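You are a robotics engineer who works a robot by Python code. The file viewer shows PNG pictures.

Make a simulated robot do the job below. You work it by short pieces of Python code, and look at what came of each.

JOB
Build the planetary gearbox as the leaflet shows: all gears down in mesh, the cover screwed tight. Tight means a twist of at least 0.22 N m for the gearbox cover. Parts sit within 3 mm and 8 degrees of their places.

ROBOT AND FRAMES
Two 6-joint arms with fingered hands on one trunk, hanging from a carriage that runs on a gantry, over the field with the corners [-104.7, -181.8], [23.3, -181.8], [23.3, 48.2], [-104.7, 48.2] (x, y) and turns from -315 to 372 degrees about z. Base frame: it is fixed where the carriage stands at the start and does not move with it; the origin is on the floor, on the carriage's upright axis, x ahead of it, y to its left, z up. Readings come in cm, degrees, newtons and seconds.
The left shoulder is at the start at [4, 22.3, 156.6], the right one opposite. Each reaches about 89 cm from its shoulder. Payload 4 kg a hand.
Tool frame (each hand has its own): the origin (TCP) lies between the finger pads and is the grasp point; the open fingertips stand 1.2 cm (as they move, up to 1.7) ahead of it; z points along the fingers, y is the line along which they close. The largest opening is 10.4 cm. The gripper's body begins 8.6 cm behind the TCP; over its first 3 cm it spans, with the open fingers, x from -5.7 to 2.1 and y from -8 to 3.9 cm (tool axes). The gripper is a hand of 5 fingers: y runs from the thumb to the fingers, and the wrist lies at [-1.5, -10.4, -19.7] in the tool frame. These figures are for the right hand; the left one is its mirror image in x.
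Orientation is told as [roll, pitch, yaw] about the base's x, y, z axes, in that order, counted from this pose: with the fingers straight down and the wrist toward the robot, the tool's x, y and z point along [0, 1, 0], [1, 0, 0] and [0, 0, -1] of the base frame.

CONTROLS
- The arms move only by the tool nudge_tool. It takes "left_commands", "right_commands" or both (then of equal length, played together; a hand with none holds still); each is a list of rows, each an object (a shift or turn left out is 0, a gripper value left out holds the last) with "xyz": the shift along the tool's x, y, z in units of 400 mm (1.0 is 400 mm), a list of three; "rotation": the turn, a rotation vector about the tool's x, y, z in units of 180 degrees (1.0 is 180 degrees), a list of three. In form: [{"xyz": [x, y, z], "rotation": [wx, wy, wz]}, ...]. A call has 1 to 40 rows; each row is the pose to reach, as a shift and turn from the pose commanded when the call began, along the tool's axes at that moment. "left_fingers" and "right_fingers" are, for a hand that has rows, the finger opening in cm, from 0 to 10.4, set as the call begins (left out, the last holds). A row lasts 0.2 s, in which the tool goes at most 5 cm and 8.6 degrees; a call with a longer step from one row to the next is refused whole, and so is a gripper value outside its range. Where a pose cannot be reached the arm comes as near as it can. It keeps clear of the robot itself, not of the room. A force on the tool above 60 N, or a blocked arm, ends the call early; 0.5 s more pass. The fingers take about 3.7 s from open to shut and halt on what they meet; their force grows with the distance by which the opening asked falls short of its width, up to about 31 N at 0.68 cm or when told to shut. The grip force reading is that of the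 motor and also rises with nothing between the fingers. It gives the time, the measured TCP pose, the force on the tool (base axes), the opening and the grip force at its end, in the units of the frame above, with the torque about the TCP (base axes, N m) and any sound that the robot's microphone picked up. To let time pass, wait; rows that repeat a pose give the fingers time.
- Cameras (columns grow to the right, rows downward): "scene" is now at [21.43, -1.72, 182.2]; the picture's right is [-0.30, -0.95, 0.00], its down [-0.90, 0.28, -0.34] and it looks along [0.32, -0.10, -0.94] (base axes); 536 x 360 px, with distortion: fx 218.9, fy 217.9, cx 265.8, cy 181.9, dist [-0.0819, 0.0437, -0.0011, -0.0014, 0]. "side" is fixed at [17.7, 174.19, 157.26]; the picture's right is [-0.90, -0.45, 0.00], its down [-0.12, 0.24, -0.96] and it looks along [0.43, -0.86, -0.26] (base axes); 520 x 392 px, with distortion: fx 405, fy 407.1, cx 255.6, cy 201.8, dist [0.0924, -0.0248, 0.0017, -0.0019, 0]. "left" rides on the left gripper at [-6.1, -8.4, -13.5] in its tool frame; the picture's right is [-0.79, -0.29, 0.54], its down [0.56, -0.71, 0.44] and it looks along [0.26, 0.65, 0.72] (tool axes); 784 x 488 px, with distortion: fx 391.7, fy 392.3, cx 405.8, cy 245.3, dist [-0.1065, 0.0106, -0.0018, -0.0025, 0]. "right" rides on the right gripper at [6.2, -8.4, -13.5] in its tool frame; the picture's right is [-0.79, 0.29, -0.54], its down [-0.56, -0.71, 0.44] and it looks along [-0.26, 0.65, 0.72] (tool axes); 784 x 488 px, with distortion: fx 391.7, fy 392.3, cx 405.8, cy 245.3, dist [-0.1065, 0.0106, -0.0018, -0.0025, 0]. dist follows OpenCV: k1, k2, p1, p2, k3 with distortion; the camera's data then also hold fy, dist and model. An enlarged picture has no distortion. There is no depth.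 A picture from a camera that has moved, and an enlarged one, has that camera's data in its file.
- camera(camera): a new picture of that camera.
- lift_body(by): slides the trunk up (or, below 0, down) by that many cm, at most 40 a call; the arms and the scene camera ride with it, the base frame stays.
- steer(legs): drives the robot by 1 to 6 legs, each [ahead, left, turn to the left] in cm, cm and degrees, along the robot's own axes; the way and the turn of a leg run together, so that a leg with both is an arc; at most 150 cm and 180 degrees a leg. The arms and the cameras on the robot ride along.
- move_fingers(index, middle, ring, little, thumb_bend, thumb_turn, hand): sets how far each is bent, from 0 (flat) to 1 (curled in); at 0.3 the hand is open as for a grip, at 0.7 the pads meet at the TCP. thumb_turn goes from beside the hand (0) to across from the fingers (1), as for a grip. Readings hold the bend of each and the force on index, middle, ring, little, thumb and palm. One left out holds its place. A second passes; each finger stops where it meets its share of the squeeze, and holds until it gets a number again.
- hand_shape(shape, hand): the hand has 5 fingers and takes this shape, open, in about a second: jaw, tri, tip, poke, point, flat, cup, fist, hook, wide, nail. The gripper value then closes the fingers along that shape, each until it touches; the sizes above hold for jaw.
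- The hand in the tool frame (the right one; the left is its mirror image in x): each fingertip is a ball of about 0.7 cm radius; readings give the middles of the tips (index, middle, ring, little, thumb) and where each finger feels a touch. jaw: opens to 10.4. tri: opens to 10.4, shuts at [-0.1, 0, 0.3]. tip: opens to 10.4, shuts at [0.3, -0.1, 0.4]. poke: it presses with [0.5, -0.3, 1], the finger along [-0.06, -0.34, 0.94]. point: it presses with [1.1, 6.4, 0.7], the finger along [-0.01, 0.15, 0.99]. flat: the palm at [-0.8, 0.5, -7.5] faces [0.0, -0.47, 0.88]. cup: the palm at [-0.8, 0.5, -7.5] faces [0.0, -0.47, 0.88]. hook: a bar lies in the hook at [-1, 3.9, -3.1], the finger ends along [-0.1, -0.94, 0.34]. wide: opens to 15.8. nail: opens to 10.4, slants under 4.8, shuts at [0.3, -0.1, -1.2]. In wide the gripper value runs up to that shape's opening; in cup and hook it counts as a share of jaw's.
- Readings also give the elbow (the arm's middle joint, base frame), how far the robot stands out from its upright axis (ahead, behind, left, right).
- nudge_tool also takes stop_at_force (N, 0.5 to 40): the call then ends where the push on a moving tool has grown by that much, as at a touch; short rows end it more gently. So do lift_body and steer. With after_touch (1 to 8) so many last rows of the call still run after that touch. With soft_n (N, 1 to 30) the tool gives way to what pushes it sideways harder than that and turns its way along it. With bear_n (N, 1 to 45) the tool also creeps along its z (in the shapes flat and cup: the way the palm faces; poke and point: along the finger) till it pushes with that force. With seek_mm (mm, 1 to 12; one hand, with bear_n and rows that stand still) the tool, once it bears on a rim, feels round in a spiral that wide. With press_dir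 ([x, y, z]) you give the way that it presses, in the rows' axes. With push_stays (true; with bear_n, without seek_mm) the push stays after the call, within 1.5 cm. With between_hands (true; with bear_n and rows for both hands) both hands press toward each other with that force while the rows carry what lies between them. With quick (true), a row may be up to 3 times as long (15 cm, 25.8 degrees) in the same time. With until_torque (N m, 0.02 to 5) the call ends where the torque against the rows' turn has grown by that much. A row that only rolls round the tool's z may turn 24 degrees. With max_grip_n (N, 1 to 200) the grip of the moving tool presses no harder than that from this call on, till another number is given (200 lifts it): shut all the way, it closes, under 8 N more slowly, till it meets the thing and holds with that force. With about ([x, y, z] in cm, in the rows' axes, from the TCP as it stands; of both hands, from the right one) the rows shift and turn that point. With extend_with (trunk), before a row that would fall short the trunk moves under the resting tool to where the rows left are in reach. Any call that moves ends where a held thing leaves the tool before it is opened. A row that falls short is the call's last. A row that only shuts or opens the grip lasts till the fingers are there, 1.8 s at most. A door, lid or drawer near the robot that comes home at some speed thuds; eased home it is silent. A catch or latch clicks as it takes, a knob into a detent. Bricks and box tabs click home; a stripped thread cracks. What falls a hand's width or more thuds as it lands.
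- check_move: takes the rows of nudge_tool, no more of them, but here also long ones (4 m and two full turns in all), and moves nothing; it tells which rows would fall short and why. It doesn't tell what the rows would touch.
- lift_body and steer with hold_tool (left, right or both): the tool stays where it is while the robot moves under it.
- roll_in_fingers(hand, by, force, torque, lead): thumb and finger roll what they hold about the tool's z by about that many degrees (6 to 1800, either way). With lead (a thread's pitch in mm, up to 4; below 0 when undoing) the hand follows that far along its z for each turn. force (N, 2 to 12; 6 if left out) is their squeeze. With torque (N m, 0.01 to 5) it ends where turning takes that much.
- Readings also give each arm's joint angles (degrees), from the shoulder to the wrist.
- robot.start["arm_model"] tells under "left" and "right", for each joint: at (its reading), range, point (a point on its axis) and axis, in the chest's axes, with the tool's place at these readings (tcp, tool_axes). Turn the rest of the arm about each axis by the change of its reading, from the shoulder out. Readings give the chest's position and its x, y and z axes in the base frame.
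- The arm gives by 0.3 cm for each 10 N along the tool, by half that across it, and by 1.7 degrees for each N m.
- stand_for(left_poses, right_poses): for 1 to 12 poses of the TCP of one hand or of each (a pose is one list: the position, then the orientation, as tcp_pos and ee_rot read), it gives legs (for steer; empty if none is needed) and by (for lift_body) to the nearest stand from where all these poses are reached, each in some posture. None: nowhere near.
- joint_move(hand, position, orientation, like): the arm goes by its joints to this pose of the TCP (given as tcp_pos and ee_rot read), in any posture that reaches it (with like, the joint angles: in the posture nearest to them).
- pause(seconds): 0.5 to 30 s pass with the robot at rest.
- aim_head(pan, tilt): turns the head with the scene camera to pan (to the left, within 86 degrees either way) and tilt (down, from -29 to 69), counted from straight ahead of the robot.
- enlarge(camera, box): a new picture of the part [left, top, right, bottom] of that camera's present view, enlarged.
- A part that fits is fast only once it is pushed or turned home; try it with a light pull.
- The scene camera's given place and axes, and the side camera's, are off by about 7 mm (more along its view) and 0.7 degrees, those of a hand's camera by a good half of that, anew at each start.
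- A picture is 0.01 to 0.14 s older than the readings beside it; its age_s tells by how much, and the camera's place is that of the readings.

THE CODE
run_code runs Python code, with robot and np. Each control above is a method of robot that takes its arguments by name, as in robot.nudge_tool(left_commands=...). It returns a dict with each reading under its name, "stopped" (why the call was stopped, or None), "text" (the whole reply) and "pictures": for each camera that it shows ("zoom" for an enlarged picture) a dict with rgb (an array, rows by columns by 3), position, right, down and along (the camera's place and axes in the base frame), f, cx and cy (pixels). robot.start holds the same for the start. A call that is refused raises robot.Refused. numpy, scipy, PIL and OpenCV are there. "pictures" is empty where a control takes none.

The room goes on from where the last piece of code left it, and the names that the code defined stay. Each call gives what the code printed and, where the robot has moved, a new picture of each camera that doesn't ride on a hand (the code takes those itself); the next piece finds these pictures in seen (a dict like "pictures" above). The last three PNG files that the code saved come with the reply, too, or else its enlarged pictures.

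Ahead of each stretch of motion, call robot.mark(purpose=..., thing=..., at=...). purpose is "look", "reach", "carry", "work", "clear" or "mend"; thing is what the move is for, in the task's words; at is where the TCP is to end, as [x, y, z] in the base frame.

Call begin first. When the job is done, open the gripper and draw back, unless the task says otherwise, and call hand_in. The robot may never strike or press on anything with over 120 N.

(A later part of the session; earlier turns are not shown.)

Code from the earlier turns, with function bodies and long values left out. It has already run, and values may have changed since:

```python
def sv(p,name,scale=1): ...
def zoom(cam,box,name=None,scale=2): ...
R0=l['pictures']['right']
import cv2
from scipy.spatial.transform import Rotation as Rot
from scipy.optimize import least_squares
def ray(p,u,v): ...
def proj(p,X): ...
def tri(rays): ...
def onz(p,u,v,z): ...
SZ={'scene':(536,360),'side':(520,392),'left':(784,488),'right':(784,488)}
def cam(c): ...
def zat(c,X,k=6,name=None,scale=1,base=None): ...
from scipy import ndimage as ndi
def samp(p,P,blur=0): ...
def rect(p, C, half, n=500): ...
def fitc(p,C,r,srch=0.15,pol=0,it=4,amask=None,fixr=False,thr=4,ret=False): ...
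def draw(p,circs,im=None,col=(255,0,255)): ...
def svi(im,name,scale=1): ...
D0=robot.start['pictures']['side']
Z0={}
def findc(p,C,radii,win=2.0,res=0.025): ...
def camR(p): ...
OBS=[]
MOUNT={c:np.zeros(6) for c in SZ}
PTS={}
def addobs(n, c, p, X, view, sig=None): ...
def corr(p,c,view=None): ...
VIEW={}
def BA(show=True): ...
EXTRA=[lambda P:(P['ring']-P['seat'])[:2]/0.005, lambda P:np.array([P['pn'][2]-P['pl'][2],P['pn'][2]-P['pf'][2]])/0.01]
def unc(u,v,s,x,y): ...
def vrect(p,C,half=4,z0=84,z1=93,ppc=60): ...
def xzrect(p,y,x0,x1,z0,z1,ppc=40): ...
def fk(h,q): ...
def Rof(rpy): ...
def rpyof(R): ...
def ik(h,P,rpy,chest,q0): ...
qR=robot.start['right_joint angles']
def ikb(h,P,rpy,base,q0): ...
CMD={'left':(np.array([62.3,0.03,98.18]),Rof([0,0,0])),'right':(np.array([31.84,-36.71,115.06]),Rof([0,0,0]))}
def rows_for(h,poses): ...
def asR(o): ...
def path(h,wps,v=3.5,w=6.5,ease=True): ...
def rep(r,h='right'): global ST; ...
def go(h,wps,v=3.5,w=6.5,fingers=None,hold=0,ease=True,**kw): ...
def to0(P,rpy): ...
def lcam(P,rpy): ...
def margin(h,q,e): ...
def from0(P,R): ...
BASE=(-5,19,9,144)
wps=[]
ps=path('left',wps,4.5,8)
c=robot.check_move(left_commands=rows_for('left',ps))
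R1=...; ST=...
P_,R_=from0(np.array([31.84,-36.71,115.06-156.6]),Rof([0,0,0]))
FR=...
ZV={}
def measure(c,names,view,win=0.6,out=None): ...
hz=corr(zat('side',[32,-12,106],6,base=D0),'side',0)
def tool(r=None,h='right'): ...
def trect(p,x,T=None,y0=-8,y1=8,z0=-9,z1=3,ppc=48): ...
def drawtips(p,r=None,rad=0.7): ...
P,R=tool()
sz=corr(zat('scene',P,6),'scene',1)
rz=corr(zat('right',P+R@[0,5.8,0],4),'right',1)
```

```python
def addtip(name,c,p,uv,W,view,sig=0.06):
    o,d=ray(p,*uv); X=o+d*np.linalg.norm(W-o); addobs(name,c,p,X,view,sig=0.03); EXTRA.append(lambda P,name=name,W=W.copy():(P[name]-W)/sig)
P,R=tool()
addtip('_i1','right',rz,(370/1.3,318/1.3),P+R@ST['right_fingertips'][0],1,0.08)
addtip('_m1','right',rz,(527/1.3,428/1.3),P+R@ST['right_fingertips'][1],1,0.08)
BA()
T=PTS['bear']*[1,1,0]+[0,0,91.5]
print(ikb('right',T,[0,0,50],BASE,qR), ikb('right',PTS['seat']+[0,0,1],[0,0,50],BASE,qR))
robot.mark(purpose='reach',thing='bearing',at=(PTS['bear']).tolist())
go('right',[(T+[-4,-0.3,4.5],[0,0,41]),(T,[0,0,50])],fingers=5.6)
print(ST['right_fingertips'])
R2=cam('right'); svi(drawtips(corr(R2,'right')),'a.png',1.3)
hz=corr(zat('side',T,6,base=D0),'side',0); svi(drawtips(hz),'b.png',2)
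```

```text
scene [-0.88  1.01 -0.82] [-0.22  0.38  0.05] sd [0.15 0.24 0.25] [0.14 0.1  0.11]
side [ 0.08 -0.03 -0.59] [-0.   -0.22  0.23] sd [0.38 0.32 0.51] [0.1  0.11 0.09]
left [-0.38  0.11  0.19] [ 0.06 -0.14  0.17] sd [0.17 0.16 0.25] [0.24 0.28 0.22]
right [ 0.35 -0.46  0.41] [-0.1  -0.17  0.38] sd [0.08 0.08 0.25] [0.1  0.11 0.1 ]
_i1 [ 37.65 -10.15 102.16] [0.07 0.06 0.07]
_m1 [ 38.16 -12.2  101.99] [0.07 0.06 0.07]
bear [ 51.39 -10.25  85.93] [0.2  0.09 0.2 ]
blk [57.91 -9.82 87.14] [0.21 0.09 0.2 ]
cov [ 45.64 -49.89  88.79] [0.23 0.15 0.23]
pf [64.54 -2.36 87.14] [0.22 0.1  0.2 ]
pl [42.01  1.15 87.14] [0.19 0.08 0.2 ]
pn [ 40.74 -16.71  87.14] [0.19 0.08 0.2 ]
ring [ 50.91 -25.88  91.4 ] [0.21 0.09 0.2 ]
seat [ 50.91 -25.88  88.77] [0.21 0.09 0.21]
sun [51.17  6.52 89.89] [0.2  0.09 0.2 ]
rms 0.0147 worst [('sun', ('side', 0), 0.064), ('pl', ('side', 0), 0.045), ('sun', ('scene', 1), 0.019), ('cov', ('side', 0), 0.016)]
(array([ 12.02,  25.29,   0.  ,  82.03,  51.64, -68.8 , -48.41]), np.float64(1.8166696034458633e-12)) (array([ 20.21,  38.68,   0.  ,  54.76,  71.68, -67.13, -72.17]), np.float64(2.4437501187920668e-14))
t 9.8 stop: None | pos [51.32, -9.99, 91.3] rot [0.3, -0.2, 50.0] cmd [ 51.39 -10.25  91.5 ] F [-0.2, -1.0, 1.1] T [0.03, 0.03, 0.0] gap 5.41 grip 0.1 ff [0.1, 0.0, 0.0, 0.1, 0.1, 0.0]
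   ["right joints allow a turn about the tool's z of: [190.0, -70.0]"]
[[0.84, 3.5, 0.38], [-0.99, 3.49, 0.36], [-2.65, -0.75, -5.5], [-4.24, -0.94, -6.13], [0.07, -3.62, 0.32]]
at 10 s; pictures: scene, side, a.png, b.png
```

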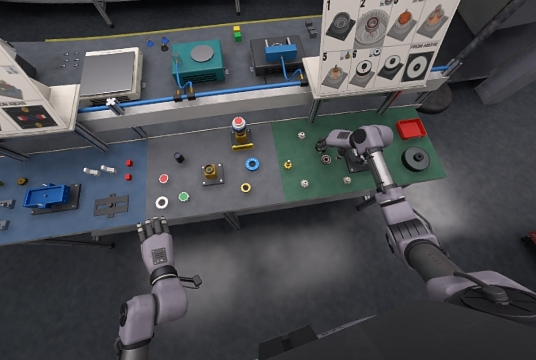

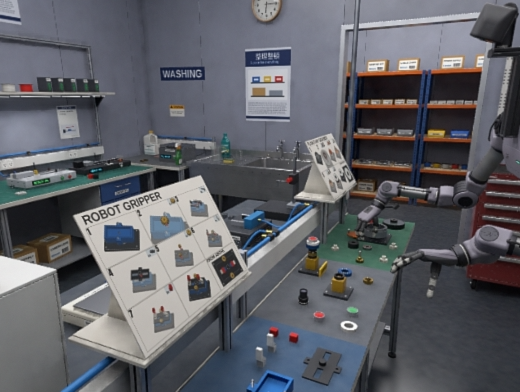

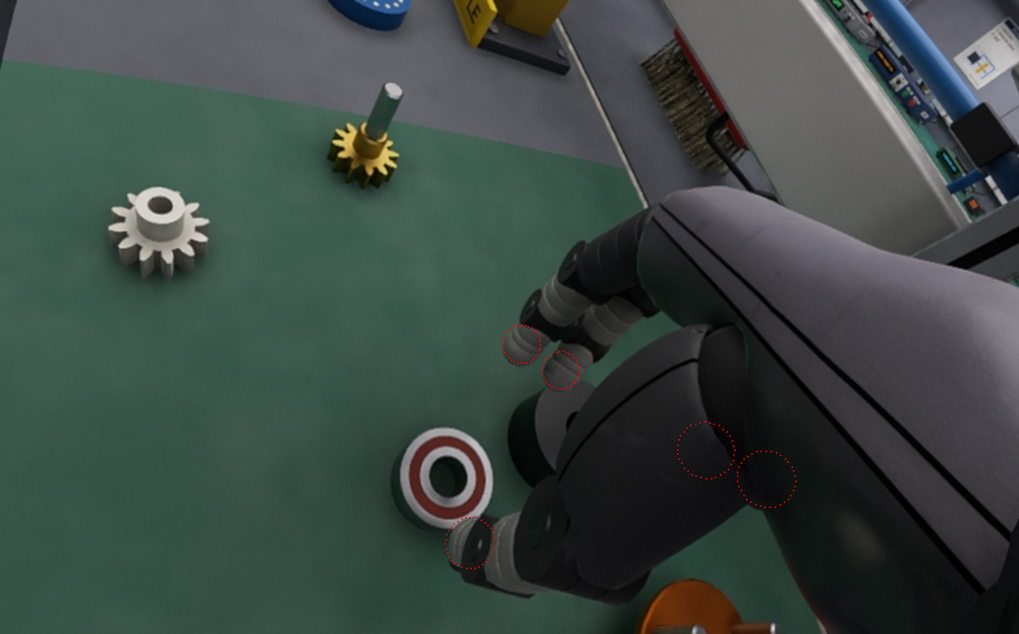

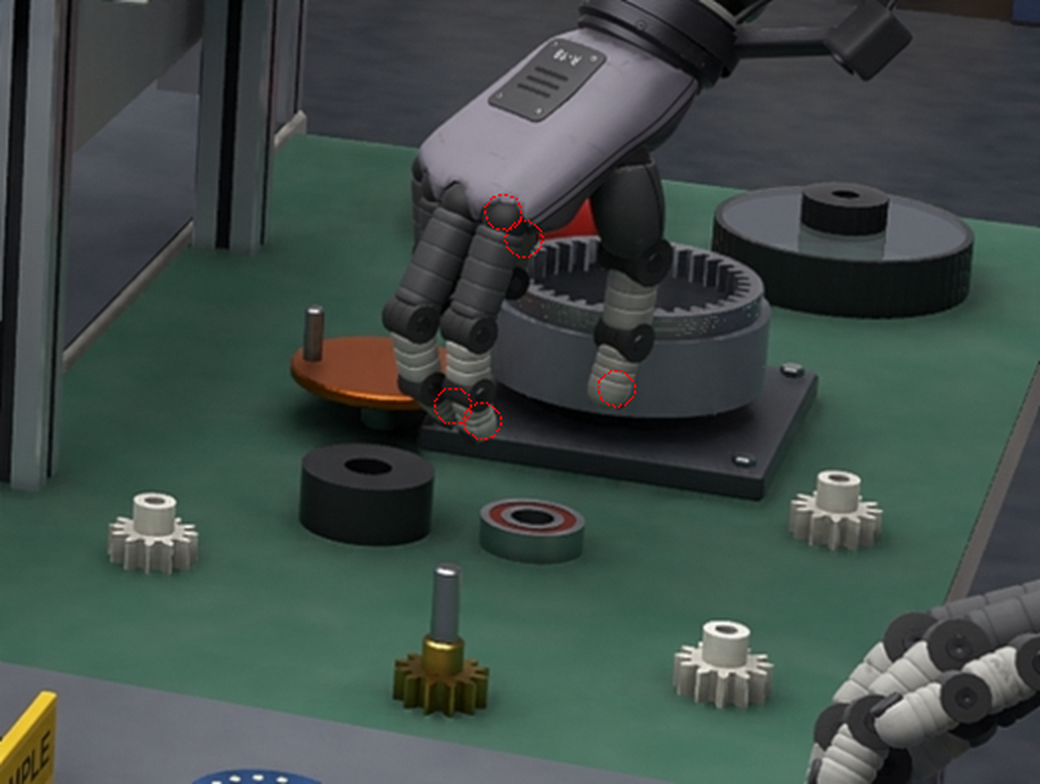

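```python
measure('right',['bear','pl','sun'],2)
BA()
P,R=tool()
hz=corr(hz,'side',0); sz=corr(zat('scene',P,6),'scene',1); rz=corr(zat('right',P+R@[0,0,-1],1.7),'right',2)
svi(np.hstack([trect(sz,1.0,y0=-7,y1=7,z0=-7),trect(rz,1.0,y0=-7,y1=7,z0=-7)]),'a.png')
svi(drawtips(rz),'b.png',1.5)
svi(np.hstack([cv2.resize(drawtips(sz)[100:270,180:380],None,fx=4,fy=4,interpolation=cv2.INTER_CUBIC),cv2.resize(drawtips(hz)[80:250,160:360],None,fx=4,fy=4,interpolation=cv2.INTER_CUBIC)]),'c.png')
```

```text
bear right [ 51.35 -10.26  85.93] [-0.04 -0.01  0.  ] 2.006 (0.0026, 163)
pl right [42.02  1.05 87.14] [ 0.01 -0.1   0.  ] 0.412 (0.0009, 180)
sun right [51.14  6.49 89.89] [-0.03 -0.04  0.  ] 0.402 (0.0017, 167)
scene [-0.9   0.85 -0.8 ] [-0.3   0.37  0.08] sd [0.14 0.21 0.18] [0.13 0.1  0.11]
side [-0.05 -0.12 -0.59] [-0.05 -0.2   0.24] sd [0.35 0.32 0.46] [0.09 0.11 0.09]
left [-0.37  0.11  0.29] [ 0.06 -0.14  0.17] sd [0.15 0.14 0.16] [0.24 0.28 0.22]
right [ 0.42 -0.47  0.48] [-0.15 -0.29  0.44] sd [0.07 0.07 0.14] [0.1  0.09 0.09]
_i1 [ 37.65 -10.16 102.17] [0.07 0.05 0.07]
_m1 [ 38.16 -12.2  101.98] [0.07 0.06 0.07]
bear [ 51.45 -10.23  85.83] [0.12 0.06 0.14]
blk [57.97 -9.81 87.04] [0.12 0.07 0.14]
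cov [ 45.69 -49.94  88.65] [0.15 0.12 0.16]
pf [64.61 -2.35 87.04] [0.13 0.08 0.14]
pl [42.07  1.17 87.04] [0.1  0.06 0.13]
pn [ 40.78 -16.71  87.04] [0.1  0.06 0.14]
ring [ 50.97 -25.89  91.29] [0.13 0.07 0.14]
seat [ 50.97 -25.89  88.64] [0.13 0.07 0.14]
sun [51.23  6.55 89.83] [0.11 0.07 0.13]
rms 0.0167 worst [('sun', ('side', 0), 0.08), ('pl', ('side', 0), 0.055), ('pn', ('side', 0), 0.019), ('sun', ('scene', 1), 0.016)]
at 10 s; pictures: a.png, b.png, c.png
```

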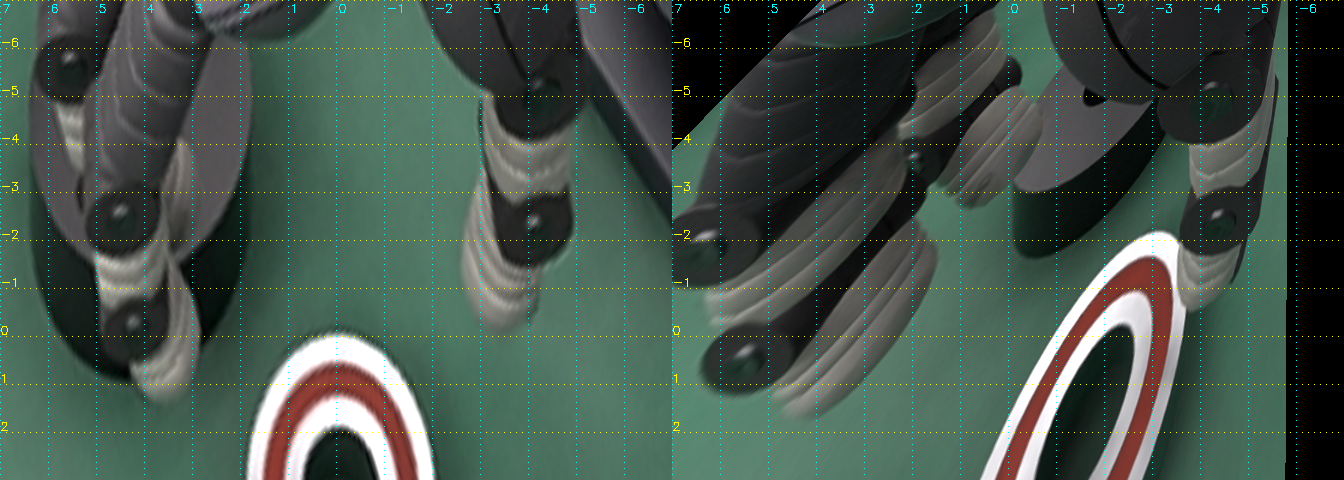

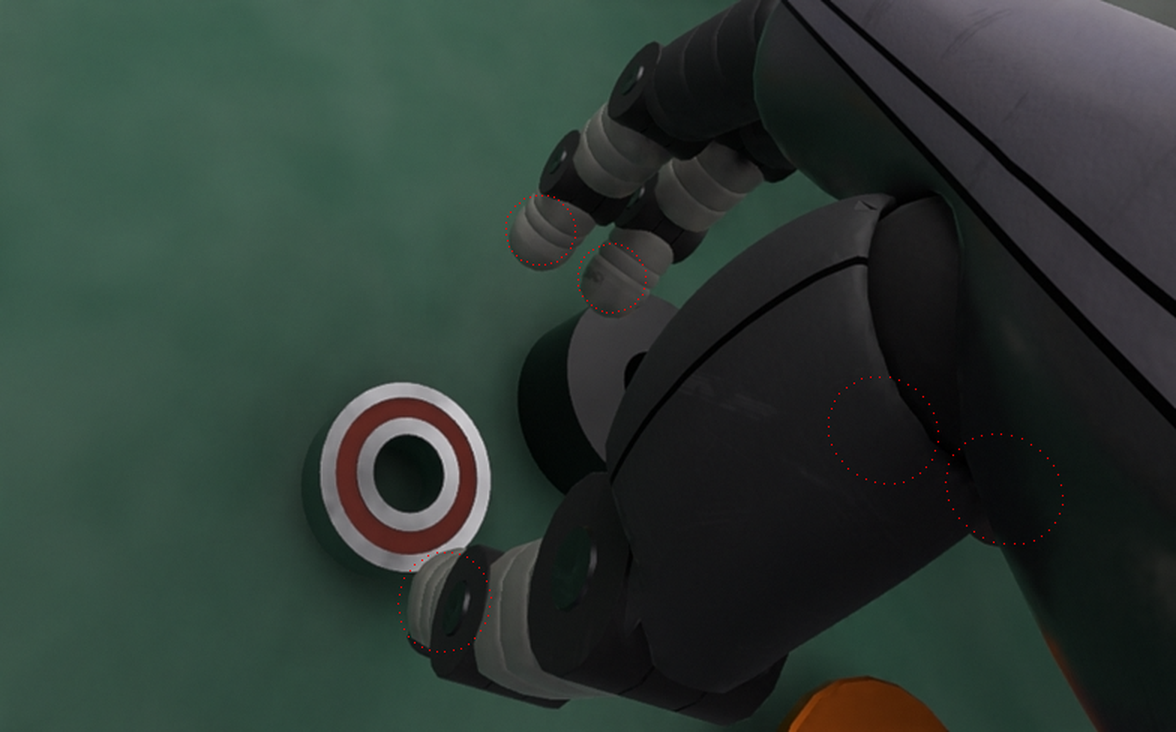

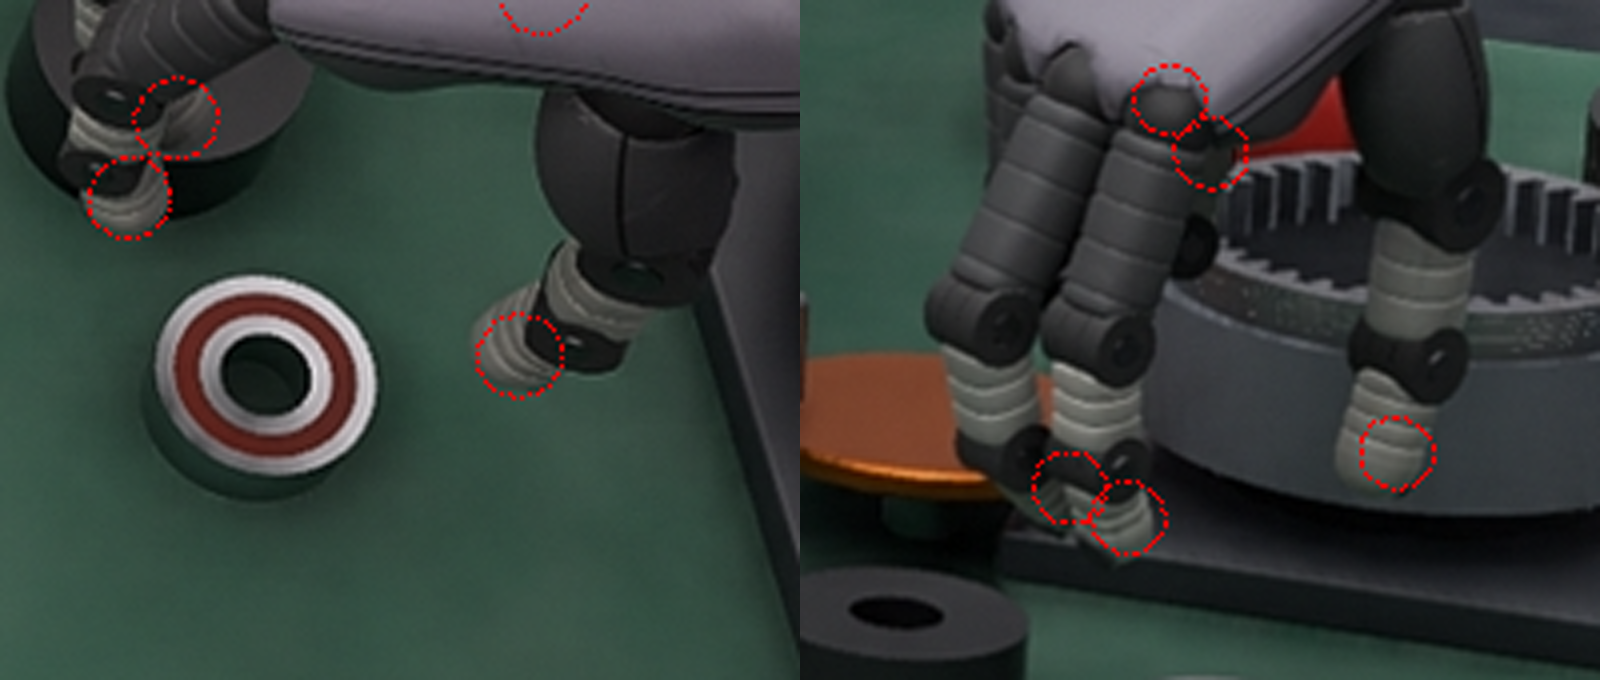

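```python
J={'iDIP':((558,163),(92,167),(1124,467)),'iPIP':((631,80),(117,96),(1127,350)),'mDIP':((638,196),None,(1020,462)),'tIP':((458,610),(575,344),(1440,363)),'tMCP':((573,569),(637,272),(1470,207))}
for n,(a,b,c) in J.items():
    rs=[ray(rz,*unc(*a,1.5,0,0)),ray(hz,*unc(c[0]-800,c[1],4,640,320))]
    if b: rs.append(ray(sz,*unc(*b,4,720,400)))
    X,e=tri(rs); print(n,R.T@(X-P),e)
o,d=ray(hz,*unc(203,328,4,640,320)); o=R.T@(o-P); d=R.T@d; print('mPIP',o+d*(-0.2-o[0])/d[0])
# ring details
p=corr(Z0['ring','right'],'right',0); C=PTS['ring']
A=np.radians(np.arange(0,360,0.25))
for r_ in np.arange(4.15,4.95,0.05):
    S=samp(p,C+np.stack([r_*np.cos(A),r_*np.sin(A),0*A],1)).mean(1); c36=(S*np.exp(36j*A)).mean()
    print(round(r_,2),round(S.mean()),round(abs(c36),1),round(np.degrees(np.angle(c36))/36,2))
print(fitc(p,PTS['seat'],2.03,0.12,1),fitc(p,PTS['seat'],2.81,0.12,-1),fitc(p,PTS['ring'],5.3,0.12,-1))
for dz in (0.3,0.4,0.5): print(dz,fitc(p,PTS['seat']-[0,0,dz],1.0,0.15,1))
svi(np.hstack([rect(p,PTS['seat'],3.2,600),rect(p,PTS['ring'],5.6,600)]),'a.png')
```

```text
iDIP [ 1.44  4.19 -0.92] [0.09, 0.06, 0.09]
iPIP [ 1.61  4.42 -3.44] [0.08, 0.01, 0.08]
mDIP [-0.6   5.02 -0.5 ] [0.02, 0.02]
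tIP [ 0.58 -4.18 -1.61] [0.07, 0.06, 0.03]
tMCP [ 0.97 -4.26 -4.97] [0.07, 0.04, 0.04]
mPIP [-0.2   5.97 -3.55]
4.15 78 1.5 -4.74
4.2 77 0.6 4.84
4.25 75 1.7 4.98
4.3 77 6.0 -4.8
4.35 96 23.5 -4.88
4.4 104 32.8 -4.89
4.45 105 37.1 -4.89
4.5 110 39.8 -4.89
4.55 115 41.1 -4.88
4.6 120 41.7 -4.89
4.65 124 41.8 -4.9
4.7 129 41.3 -4.9
4.75 133 40.6 -4.91
4.8 146 32.2 -4.92
4.85 182 5.5 -4.97
4.9 189 0.4 0.47
(array([ 50.96, -25.89,  88.64]), np.float64(2.0150324430531614), (0.0046, 180)) (array([ 50.96, -25.89,  88.64]), np.float64(2.815446391583435), (0.0046, 171)) (array([ 50.97, -25.89,  91.29]), np.float64(5.324107918737448), (0.0062, 170))
0.3 (array([ 50.89, -25.9 ,  88.34]), np.float64(0.9894303203457783), (0.0037, 180))
0.4 (array([ 50.96, -25.89,  88.24]), np.float64(0.9918891270695079), (0.0037, 180))
0.5 (array([ 51.02, -25.88,  88.14]), np.float64(0.994348227393861), (0.0037, 180))
at 10 s; pictures: a.png
```

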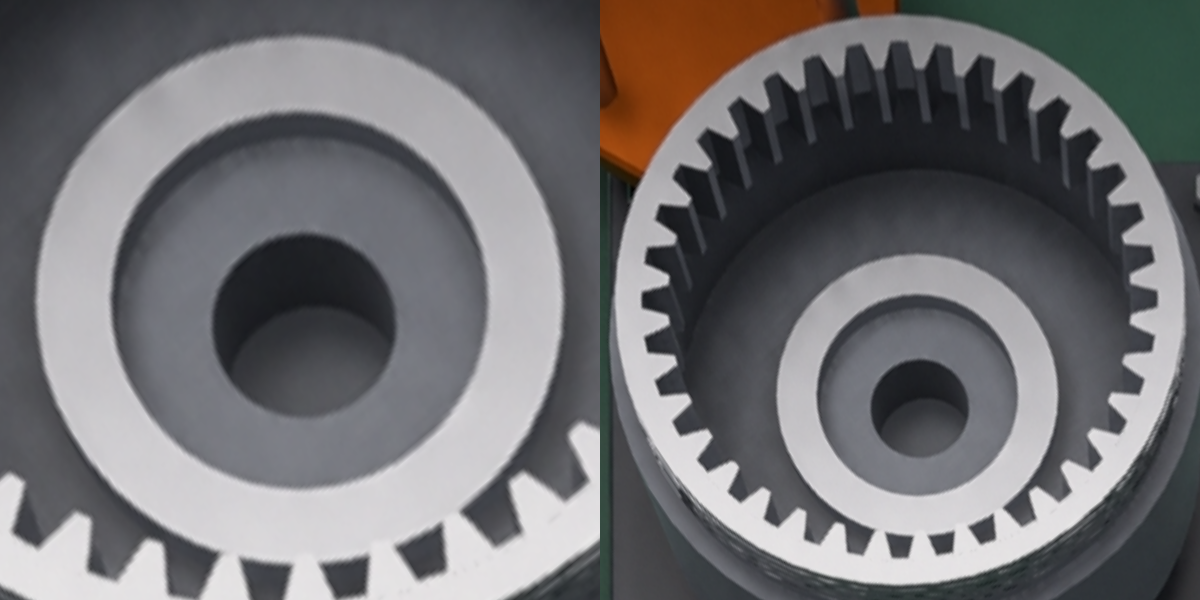

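```python
def sync(h='right'):
    CMD[h]=tool(ST,h)
def tips(r=None):
    t=np.array((r or ST)['right_fingertips']); return t[0],t[4]
sync()
T=PTS['bear']*[1,1,0]+[0,0,86.0]-Rof([0,0,50])@[0.45,0,0]
robot.mark(purpose='reach',thing='bearing',at=T.tolist())
r=robot.hand_shape(shape='tip',hand='right'); rep(r); print(r['right_fingertips'])
go('right',[(T,[0,0,50])],v=0.8,fingers=5.0)
print(ST['right_fingertips'])
def look(k=2.2,off=[0.3,0,1.0],names=('a.png','b.png'),tp=True):
    global rz,sz,hz
    P,R=tool(); X=P+R@off
    rz=corr(zat('right',X,k,base=corr(cam('right'),'right')),'right'); sz=corr(zat('scene',X,6,base=corr(cam('scene'),'scene')),'scene'); hz=corr(zat('side',X,6,base=corr(D0,'side')),'side')
    svi(drawtips(rz) if tp else rz['rgb'],names[0],1.5)
    def crop(p):
        u,v=proj(p,X)[0].round().astype(int); im=p['rgb']; u=np.clip(u,100,im.shape[1]-100); v=np.clip(v,90,im.shape[0]-90)
        return cv2.resize(im[v-90:v+90,u-100:u+100],None,fx=4,fy=4,interpolation=cv2.INTER_CUBIC)
    svi(np.hstack([crop(sz),crop(hz)]),names[1])
look()
P,R=tool()
for p in (rz,sz):
    C,r_,q=fitc(p,findc(p,PTS['bear'],FR['bear'][0],0.6),2.0,0.12,-1); print(C,r_,q,'tool',R.T@(C-P))
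```

```text
t 10.7 stop: None | pos [51.34, -10.09, 91.37] rot [0.0, -0.2, 50.0] cmd [51.32 -9.99 91.3 ] F [0.0, 0.1, -0.2] T [-0.02, -0.01, 0.04] gap 9.89 grip 0.0 ff [0.1, 0.1, 0.0, 0.0, 0.0, 0.0]
[[1.09, 5.72, 0.27], [-0.95, -0.35, -4.51], [-2.65, -0.75, -5.5], [-4.24, -0.94, -6.13], [0.0, -5.8, 0.29]]
t 12.6 stop: None | pos [51.9, -10.7, 86.37] rot [-0.2, 0.3, 50.0] cmd [ 51.79 -10.52  86.  ] F [-0.2, 0.2, 0.3] T [-0.04, -0.02, 0.0] gap 4.94 grip 0.1 ff [0.0, 0.0, 0.0, 0.1, 0.0, 0.0]
   ["right joints allow a turn about the tool's z of: [170.0, -40.0]"]
[[0.76, 3.14, 0.41], [-0.93, -0.34, -4.73], [-2.65, -0.75, -5.5], [-4.24, -0.94, -6.13], [0.0, -3.27, 0.27]]
[ 51.46 -10.05  85.83] 2.031983264425998 (0.0022, 118) tool [0.76 0.22 0.53]
[ 51.39 -10.44  85.83] 1.909706170188819 (0.0141, 97) tool [ 0.56 -0.12  0.53]
at 13 s; pictures: scene, side, a.png, b.png
```

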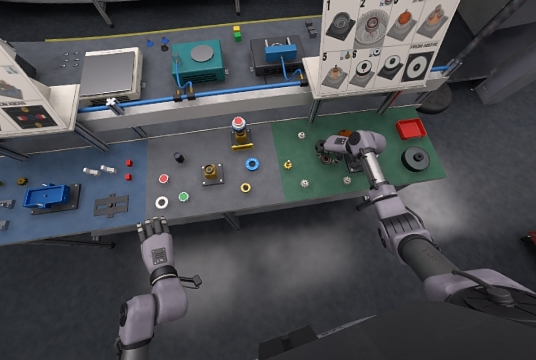

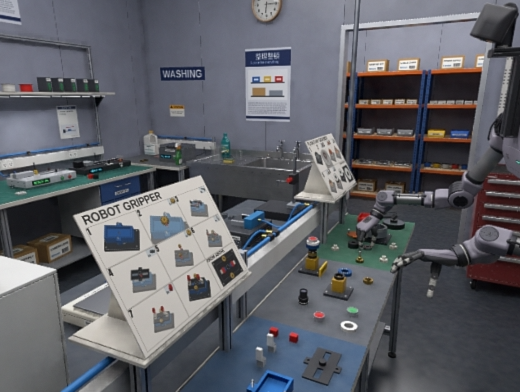

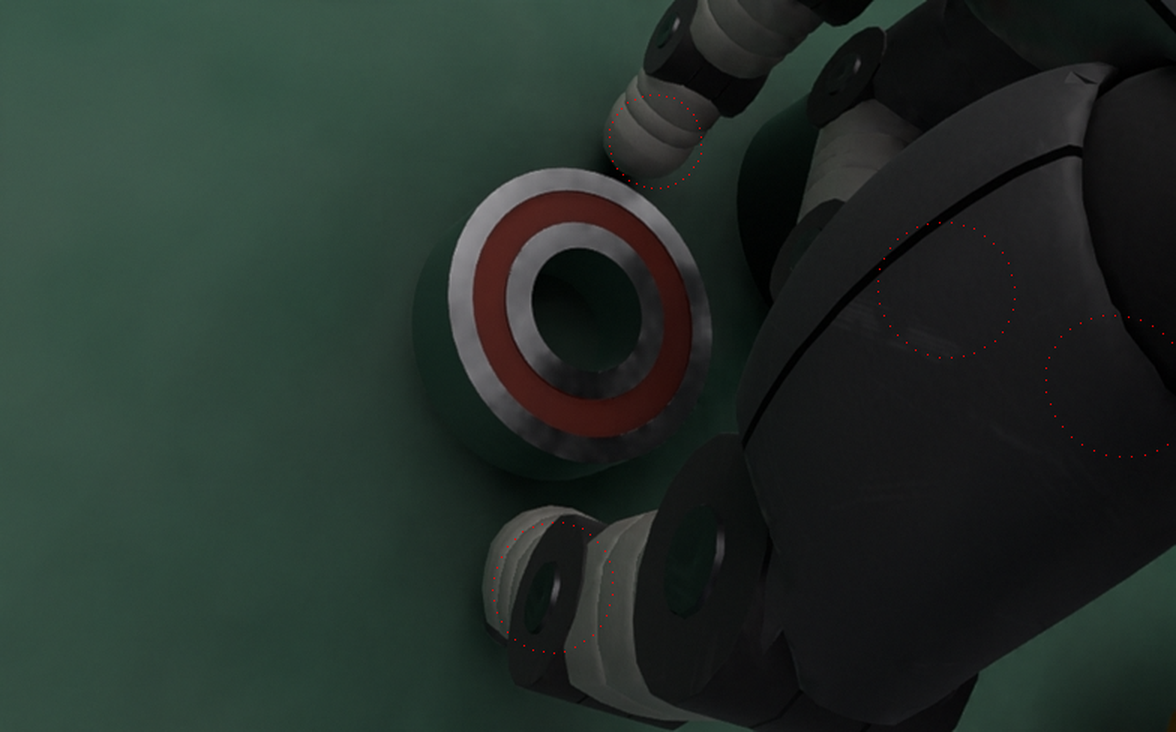

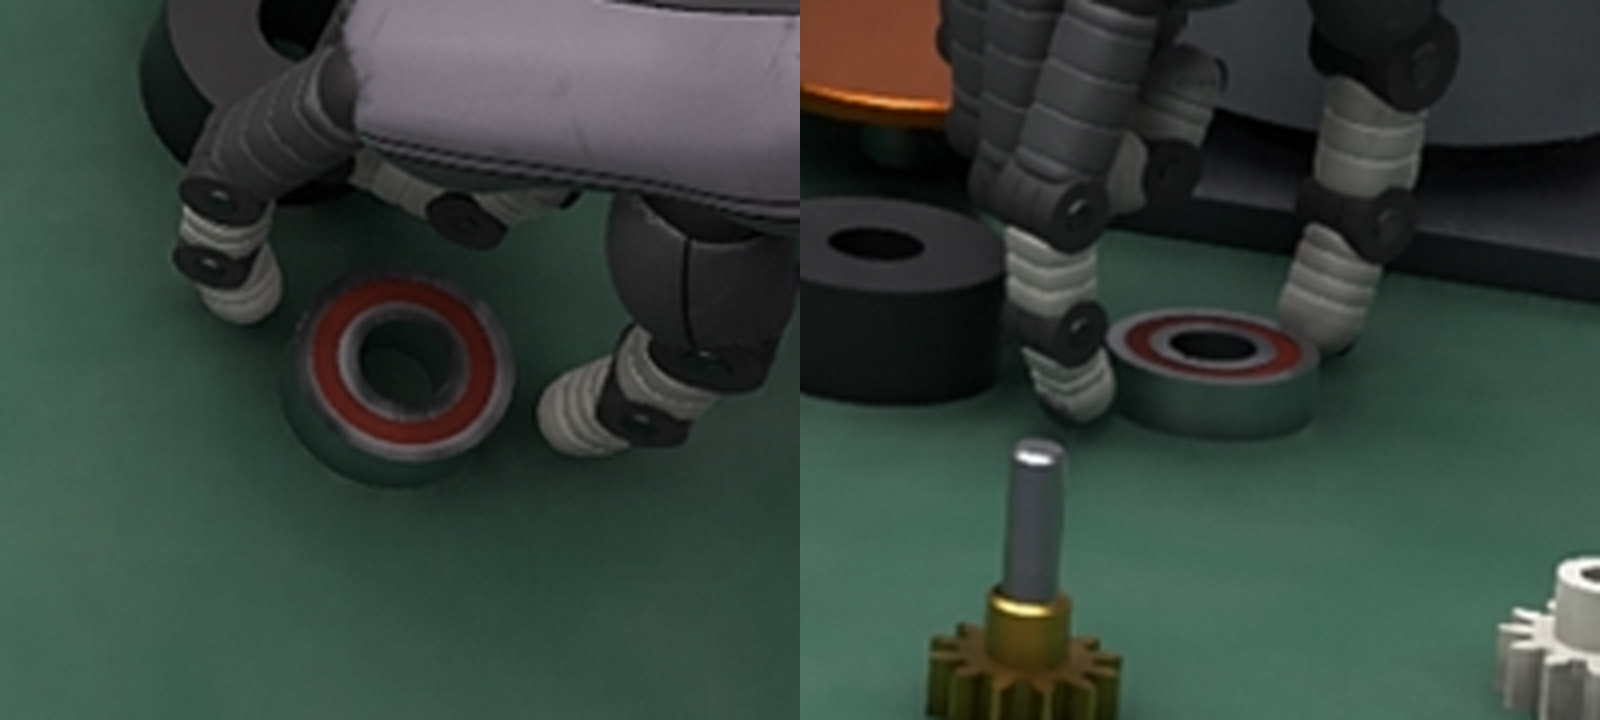

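```python
c=robot.camera(camera='right'); print(c.keys())
def intool(p,r):
    P,R=tool(r); n=p.get('nom',p); return R.T@(n['position']-P), R.T@camR(n)
for p,r_ in ((R0,robot.start),(c['pictures']['right'],ST),(cam('right'),ST)):
    a,b=intool(p,r_); print(p['position'],a,np.degrees(Rot.from_matrix(b).as_rotvec()))
for p,r_ in ((R1,{'right_tcp_pos':[32.16,-12.09,102.44],'right_ee_rot':[0.1,-0.1,9.0]}),(R2,{'right_tcp_pos':[51.32,-9.99,91.3],'right_ee_rot':[0.3,-0.2,50.0]})):
    a,b=intool(p,r_); print(p['position'],a,np.degrees(Rot.from_matrix(b).as_rotvec()))
print({k:(v[:3].round(3),np.degrees(v[3:]).round(3)) for k,v in VIEW.items()})
def fkw(r):
    P,R,_=fk('right',r['right_joint angles']); A=np.array(r['chest axes']).T; return A@P+r['chest position'],rpyof(A@R)
print(fkw(ST), ST['chest position'])
```

```text
dict_keys(['stopped', 'text', 'taken', 'pictures'])
[ 23.4 -30.7 128.5] [  6.    -8.38 -13.47] [-34.95  47.5  140.83]
[ 41.75 -13.06  99.82] [  6.21  -8.4  -13.43] [-34.98  47.57 140.86]
[ 41.75 -13.06  99.82] [  6.21  -8.4  -13.43] [-34.98  47.57 140.86]
[ 22.88  -7.31 115.97] [  6.2   -8.39 -13.53] [-35.08  47.17 140.82]
[ 41.26 -12.62 104.75] [  6.09  -8.43 -13.45] [-35.24  47.24 140.78]
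{('left', 0): (array([-0.01,  0.  ,  0.  ]), array([ 0.  , -0.01,  0.01])), ('right', 0): (array([-0.02, -0.02, -0.  ]), array([ 0.01, -0.03,  0.01])), ('scene', 0): (array([ 0.01, -0.01,  0.01]), array([0.03, 0.02, 0.01])), ('side', 0): (array([-0., -0., -0.]), array([-0., -0.,  0.])), ('right', 1): (array([0.02, 0.02, 0.02]), array([ 0.01,  0.02, -0.01])), ('scene', 1): (array([-0.01,  0.01, -0.01]), array([-0.03, -0.01, -0.  ])), ('right', 2): (array([ 0.01, -0.01, -0.01]), array([-0.02, -0.01,  0.02]))}
(array([ 51.74, -10.73,  86.33]), array([-0.14,  0.1 , 50.01])) [-5.12, 19.09, 144.01]
at 13 s; pictures: none, as the robot has not moved
```

```python
CT_p=np.array([6.16,-8.40,-13.48]); CT_R=Rot.from_rotvec(np.radians([-35.06,47.37,140.82])).as_matrix()
CTP=CT_p+CT_R@MOUNT['right'][:3]; CTR=CT_R@Rot.from_rotvec(MOUNT['right'][3:]).as_matrix()
def viaT(p,T=None):
    P,R=T or tool(); q=dict(p); q['nom']=p.get('nom',{k:p[k] for k in('position','right','down','along')})
    q['position']=P+R@CTP; q['right'],q['down'],q['along']=(R@CTR).T; return q
def mcirc(r,z=0,c=(0,0),n=None,a0=0,a1=360):
    n=n or int(max(24,r*45*(a1-a0)/360)); A=np.radians(np.linspace(a0,a1,n,endpoint=False))
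    return np.stack([c[0]+r*np.cos(A),c[1]+r*np.sin(A),0*A+z,-np.sin(A),np.cos(A),0*A],1)
def mline(a,b,n=6,m=0.15):
    a=np.array(a,float);b=np.array(b,float); t=np.linspace(m,1-m,n)[:,None]; return np.hstack([a+(b-a)*t,np.tile((b-a)/np.linalg.norm(b-a),(n,1))])
def track(pics,model,P,R=None,dof=(0,1,2,3,4),srch=0.15,it=5,draw_=None,prior=None,minq=2.0):
    # dof: 0-2 shift, 3-5 turn (base axes). returns P,R,info
    if isinstance(pics,dict): pics=[pics]
    P=np.array(P,float); R=np.eye(3) if R is None else np.array(R); dof=list(dof)
    ims=[cv2.GaussianBlur(np.sqrt(p['rgb'].astype(np.float32)+4)*16,(0,0),0.9) for p in pics]
    for k in range(it):
        data=[]
        for p,im in zip(pics,ims):
            M=model(R.T@(p['position']-P)) if callable(model) else model
            W=P+M[:,:3]@R.T; uv=proj(p,W); tt=proj(p,W+0.01*M[:,3:]@R.T)-uv; nn=np.stack([-tt[:,1],tt[:,0]],1); nn/=np.linalg.norm(nn,axis=1)[:,None]+1e-12
            ppc=p['f']/((P-p['position'])@p['along']); L=max(srch*ppc,2.5); s=np.linspace(-L,L,int(L*4)*2+1)
            U=uv[:,None,:]+nn[:,None,:]*s[None,:,None]
            S=np.stack([ndi.map_coordinates(im[...,c],[U[...,1],U[...,0]],order=1,mode='nearest') for c in range(3)],-1)
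            g=np.linalg.norm(ndi.gaussian_filter1d(S,2.5,axis=1,order=1,mode='nearest'),axis=2)/(s[1]-s[0])
            gw=g*np.exp(-0.5*(s/(L*0.9))**2); j=gw.argmax(1); ii=np.arange(len(j))
            for _ in range(4):
                j=np.clip(j,1,len(s)-2); j=j+(g[ii,j+1]>g[ii,j])*1-((g[ii,j-1]>g[ii,j])&(g[ii,j+1]<=g[ii,j]))*1
            ok=(j>1)&(j<len(s)-2); j=np.clip(j,1,len(s)-2); w=g[ii,j]
            dj=(0.5*(g[ii,j-1]-g[ii,j+1])/np.minimum(g[ii,j-1]-2*w+g[ii,j+1],-1e-9)).clip(-1,1)
            ok&=(w>minq)&(uv[:,0]>3)&(uv[:,1]>3)&(uv[:,0]<im.shape[1]-4)&(uv[:,1]<im.shape[0]-4)
            E=uv+nn*(s[j]+dj*(s[1]-s[0]))[:,None]; data.append((p,M[ok],E[ok],nn[ok],np.minimum(w[ok]/8,1)**0.5,L))
        def mk(x):
            y=np.zeros(6); y[dof]=x; return P+y[:3],Rot.from_rotvec(y[3:]).as_matrix()@R
        def f(x):
            P2,R2=mk(x); return np.concatenate([((proj(p,P2+M[:,:3]@R2.T)-E)*nn).sum(1)*w for p,M,E,nn,w,L in data if len(M)])
        s_=least_squares(f,np.zeros(len(dof)),loss='cauchy',f_scale=max(0.35,max(d[5] for d in data)/8)); P,R=mk(s_.x); srch*=0.55
    e=np.abs(s_.fun); sd=np.sqrt(np.diag(np.linalg.pinv(s_.jac.T@s_.jac)))*0.5
    info=dict(n=int((e<0.7).sum()),of=len(e),med=round(float(np.median(e)),2),sd=[round(float(v if d<3 else np.degrees(v)),3) for v,d in zip(sd,dof)])
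    if draw_ is not None:
        for p,im in zip(pics,draw_): dmodel(p,model,P,R,im)
    return P,R,info
def dmodel(p,model,P,R,im,col=(255,255,0)):
    M=model(R.T@(p['position']-P)) if callable(model) else model
    for u,v in proj(p,P+M[:,:3]@R.T):
        if 0<=u<im.shape[1]-1 and 0<=v<im.shape[0]-1: im[int(round(v)),int(round(u))]=col
    return im
def eul(R): return Rot.from_matrix(R).as_euler('zyx',degrees=True)[::-1]   # tilt x, tilt y (base), spin
def Rz(a): return Rot.from_euler('z',a,degrees=True).as_matrix()
p=viaT(rz); P,R=tool()
C=findc(p,PTS['bear'],FR['bear'][0],0.6)
rr=[fitc(p,C,r_,0.1,0) for r_ in (0.85,1.2,1.65,2.0)]; print([(c.round(3),round(r_/rr[3][1]*2,3),q) for c,r_,q in rr])
MB=np.vstack([mcirc(r_/rr[3][1]*2) for c,r_,q in rr])
im=p['rgb'].copy(); Pb,Rb,inf=track(p,MB,C,draw_=[im]); print(Pb,eul(Rb),inf,'tool',R.T@(Pb-P))
print(track(sz,MB,PTS['bear'],dof=(0,1)))
p['rgb']=im; svi(drawtips(p),'a.png',1.5)
```

```text
[(array([ 51.53, -10.11,  85.83]), np.float64(0.838), (0.0025, 109)), (array([ 51.53, -10.11,  85.83]), np.float64(1.202), (0.0031, 118)), (array([ 51.53, -10.11,  85.83]), np.float64(1.667), (0.0023, 127)), (array([ 51.53, -10.11,  85.83]), np.float64(2.0), (0.0019, 118))]
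[ 51.36 -10.16  86.11] [-0.14  0.05  0.  ] {'n': 248, 'of': 255, 'med': 0.14, 'sd': [0.009, 0.003, 0.014, 0.136, 0.137]} tool [0.77 0.07 0.26]
(array([ 51.47, -10.35,  85.83]), array([[1., 0., 0.],
       [0., 1., 0.],
       [0., 0., 1.]]), {'n': 196, 'of': 255, 'med': 0.28, 'sd': [0.006, 0.006]})
at 13 s; pictures: a.png
```

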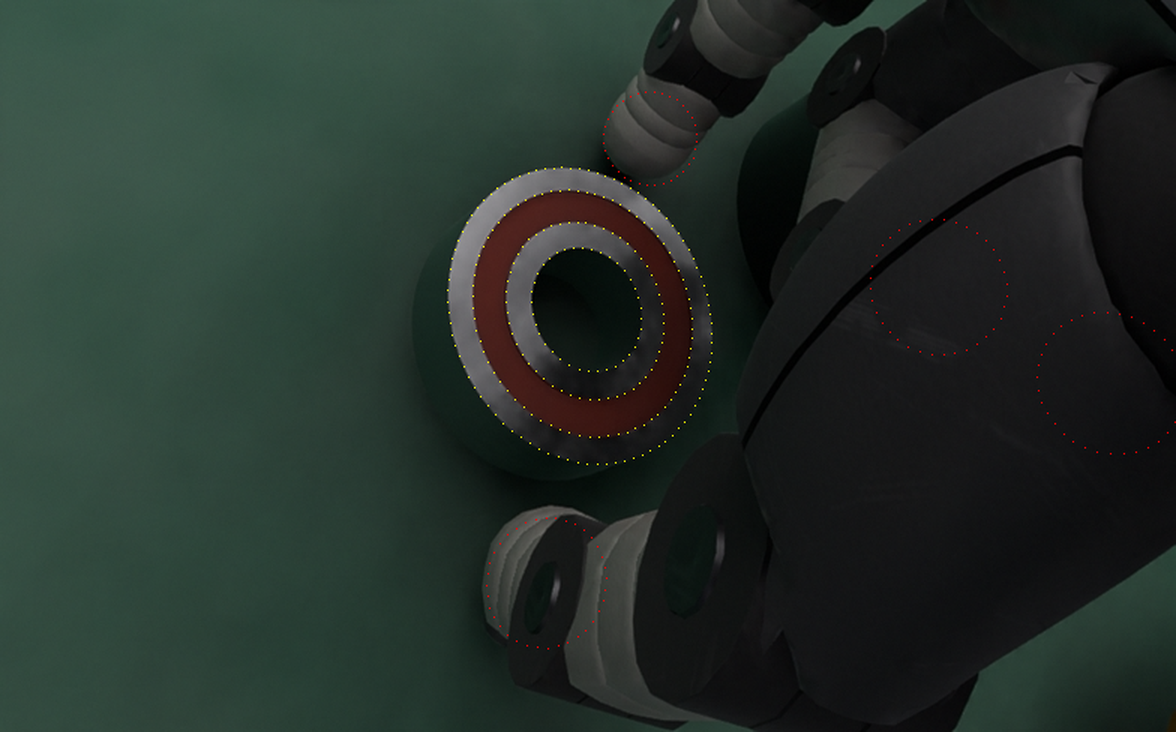

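```python
import inspect
def addsize(n,c,p,C,r,view,sig=0.004):
    addobs(n,c,p,C,view); OBS[-1]['ang']=r/np.linalg.norm(C-p['position']); OBS[-1]['asig']=sig
OBS[:]=[o for o in OBS if not(o['n'] in('bear','pl','pn') and o['c']=='right') and not (o['n']=='sun' and o['c']=='side')]
MH=np.vstack([mcirc(0.41,n=60),mcirc(0.8,n=90,a0=0,a1=360)])
for v,p in ((0,Z0['bear','right']),(1,ZV['bear','right',1]),(2,ZV['bear','right',2]),(3,rz)):
    p=corr(p,'right',v); C=findc(p,PTS['bear'],FR['bear'][0],0.6); Pb,Rb,inf=track(p,MB,C,dof=(0,1,2)); print(v,Pb,inf); addsize('bear','right',p,Pb,2.0,v,0.003)
for n,v,p in (('pn',0,Z0['pn','right']),('pn',1,ZV['pn','right',1]),('pl',1,ZV['pl','right',1]),('pl',2,ZV['pl','right',2])):
    p=corr(p,'right',v); C,r_,q=fitc(p,findc(p,PTS[n],FR[n][0],0.6),0.41,0.1,1); addobs(n,'right',p,C,v)
def BA(show=True):
    names=sorted({o['n'] for o in OBS}); views=sorted({o['view'] for o in OBS},key=str); cams=list(SZ)
    ni={n:i for i,n in enumerate(names)}; vi={v:i for i,v in enumerate(views)}
    x0=np.concatenate([np.concatenate([MOUNT[c] for c in cams]),np.concatenate([VIEW.get(v,np.zeros(6)) for v in views]),np.concatenate([PTS[n] for n in names])])
    oc=np.array([cams.index(o['c']) for o in OBS]); ov=np.array([vi[o['view']] for o in OBS]); on=np.array([ni[o['n']] for o in OBS])
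    pos=np.array([o['pos'] for o in OBS]); R=np.array([o['R'] for o in OBS]); d=np.array([o['d'] for o in OBS]); sg=np.array([o['sig'] for o in OBS])
    ps=np.array([[.5,.5,.8]+[np.radians(.5)]*3 if c in('scene','side') else [.3,.3,.4]+[np.radians(.3)]*3 for c in cams])
    vs=np.array([[.001]*3+[1e-5]*3 if v[0]=='side' else [.06]*3+[np.radians(.1)]*3 for v in views])
    grp={}
    for i,o in enumerate(OBS):
        if 'ang' in o: grp.setdefault(o['n'],[]).append(i)
    def un(x): return x[:24].reshape(4,6),x[24:24+6*len(views)].reshape(-1,6),x[24+6*len(views):].reshape(-1,3)
    RAD={}
    def f(x):
        M,V,P=un(x); m=M[oc]+V[ov]
        o=pos+np.einsum('nij,nj->ni',R,m[:,:3]); dd=np.einsum('nij,nj->ni',R,Rot.from_rotvec(m[:,3:]).apply(d))
        e=np.cross(P[on]-o,dd)/sg[:,None]; PP={n:P[i] for n,i in ni.items()}; ex=[np.atleast_1d(g(PP)) for g in EXTRA]
        for n,ii in grp.items():
            r=np.array([OBS[i]['ang'] for i in ii])*np.linalg.norm(P[on[ii]]-o[ii],axis=1); RAD[n]=r; ex.append((r-r.mean())/[OBS[i]['asig'] for i in ii])
        return np.concatenate([e.ravel(),(M/ps).ravel(),(V/vs).ravel()]+ex)
    s=least_squares(f,x0,loss='soft_l1',f_scale=3,x_scale='jac'); M,V,P=un(s.x)
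    sd=np.sqrt(np.diag(np.linalg.inv(s.jac.T@s.jac))); sM,sV,sP=un(sd)
    for i,c in enumerate(cams): MOUNT[c]=M[i]
    for v,i in vi.items(): VIEW[v]=V[i]
    for n,i in ni.items(): PTS[n]=P[i]
    e=np.linalg.norm(f(s.x)[:3*len(OBS)].reshape(-1,3),axis=1)*sg
    global CTP,CTR
    CTP=CT_p+CT_R@MOUNT['right'][:3]; CTR=CT_R@Rot.from_rotvec(MOUNT['right'][3:]).as_matrix()
    if show:
        for i,c in enumerate(cams): print(c,M[i,:3],np.degrees(M[i,3:]),'sd',sM[i,:3],np.degrees(sM[i,3:]))
        for n,i in ni.items(): print(n,P[i],sP[i])
        print({n:[round(float(x),4) for x in r] for n,r in RAD.items()})
    print('rms',round(float(np.sqrt((e**2).mean())),4),'worst',[(OBS[i]['n'],OBS[i]['view'],round(float(e[i]),3)) for i in np.argsort(-e)[:4]])
BA()
p=viaT(rz); Pb,Rb,inf=track(p,MB,findc(p,PTS['bear'],FR['bear'][0],0.6)); print(Pb,eul(Rb),inf,'tool',R.T@(Pb-P)); print(VIEW['right',3])
```

```text
0 [ 51.24 -10.39  86.16] {'n': 255, 'of': 255, 'med': 0.23, 'sd': [0.033, 0.025, 0.051]}
1 [ 51.27 -10.22  86.03] {'n': 255, 'of': 255, 'med': 0.09, 'sd': [0.013, 0.002, 0.014]}
2 [ 51.38 -10.24  85.97] {'n': 248, 'of': 254, 'med': 0.12, 'sd': [0.004, 0.001, 0.008]}
3 [ 51.32 -10.09  86.06] {'n': 248, 'of': 255, 'med': 0.13, 'sd': [0.005, 0.002, 0.008]}
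scene [-0.9   0.85 -0.83] [-0.34  0.37  0.12] sd [0.15 0.21 0.18] [0.14 0.12 0.13]
side [ 0.03  0.17 -0.37] [ 0.06 -0.16  0.24] sd [0.36 0.33 0.46] [0.1  0.11 0.09]
left [-0.39  0.17  0.13] [ 0.04 -0.13  0.2 ] sd [0.16 0.15 0.16] [0.24 0.28 0.22]
right [ 0.4  -0.46  0.37] [-0.15 -0.33  0.48] sd [0.07 0.07 0.14] [0.11 0.11 0.11]
_i1 [ 37.65 -10.15 102.17] [0.07 0.05 0.07]
_m1 [ 38.16 -12.21 101.98] [0.07 0.06 0.07]
bear [ 51.3  -10.19  85.98] [0.12 0.07 0.14]
blk [57.81 -9.77 87.18] [0.13 0.07 0.14]
cov [ 45.5  -49.78  88.85] [0.16 0.12 0.16]
pf [64.44 -2.32 87.18] [0.14 0.08 0.14]
pl [41.95  1.2  87.18] [0.1  0.06 0.14]
pn [ 40.65 -16.65  87.18] [0.11 0.06 0.14]
ring [ 50.81 -25.83  91.43] [0.13 0.07 0.14]
seat [ 50.81 -25.83  88.79] [0.13 0.07 0.14]
sun [51.09  6.55 89.99] [0.11 0.07 0.13]
{'bear': [2.0117, 2.0091, 2.0097, 2.0115]}
rms 0.0082 worst [('ring', ('side', 0), 0.023), ('pl', ('side', 0), 0.02), ('ring', ('scene', 1), 0.017), ('bear', ('side', 0), 0.016)]
[ 51.27 -10.19  86.17] [-0.12  0.1   0.  ] {'n': 248, 'of': 255, 'med': 0.14, 'sd': [0.009, 0.003, 0.014, 0.136, 0.137]} tool [ 0.81 -0.02  0.2 ]
[ 0.01  0.08  0.03 -0.    0.   -0.  ]
at 13 s; pictures: none, as the robot has not moved
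```

```python
MB[:,:2]*=1.005
def rel(d=(0,0,0),rot=(0,0,0),frame='base',n=None,**kw):
    P,R=CMD['right']; d=np.array(d,float)
    if frame=='tool': d=R@d
    return go('right',[(P+d,Rot.from_rotvec(np.radians(rot)).as_matrix()@R)],**kw)
rel([0.38,0.05,0.25],frame='tool',v=0.25)
r=rel(fingers=0,max_grip_n=10); print(r['right_fingertips'],r.get('right_touches')); print([k for k in r if k not in robot.start])
look()
P,R=tool(); p=viaT(rz); Pb,Rb,inf=track(p,MB,findc(p,P+R@[0.4,0,0],FR['bear'][0],0.6)); print(Pb,eul(Rb),inf,'tool',R.T@(Pb-P))
```

```text
t 13.4 stop: None | pos [51.76, -10.48, 86.08] rot [-0.3, -0.1, 49.8] cmd [ 51.53 -10.24  85.75] F [0.7, -0.7, 3.7] T [0.07, -0.06, -0.04] gap 4.94 grip 0.1 ff [2.6, 0.0, 0.0, 0.0, 0.6, 0.0]
   ["right joints allow a turn about the tool's z of: [170.0, -40.0]"]
t 15.3 stop: None | pos [51.74, -10.41, 86.21] rot [-0.2, 0.1, 50.1] cmd [ 51.53 -10.24  85.75] F [0.4, 0.9, 4.4] T [0.02, 0.06, -0.03] gap 3.66 grip 9.4 ff [10.9, 0.0, 0.0, 0.0, 9.8, 0.1]
   ["right joints allow a turn about the tool's z of: [170.0, -40.0]"]
[[0.74, 2.27, 0.42], [-1.01, -0.38, -5.25], [-2.66, -0.71, -6.07], [-4.19, -0.95, -6.68], [-0.1, -2.48, 0.26]] None
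['left_mean force', 'right_mean force', 'right_touch', "right joints allow a turn about the tool's z of"]
[ 51.43 -10.12  86.11] [-0.41  0.09  0.  ] {'n': 228, 'of': 244, 'med': 0.11, 'sd': [0.009, 0.003, 0.013, 0.147, 0.127]} tool [0.42 0.03 0.1 ]
at 15 s; pictures: scene, side, a.png, b.png
```

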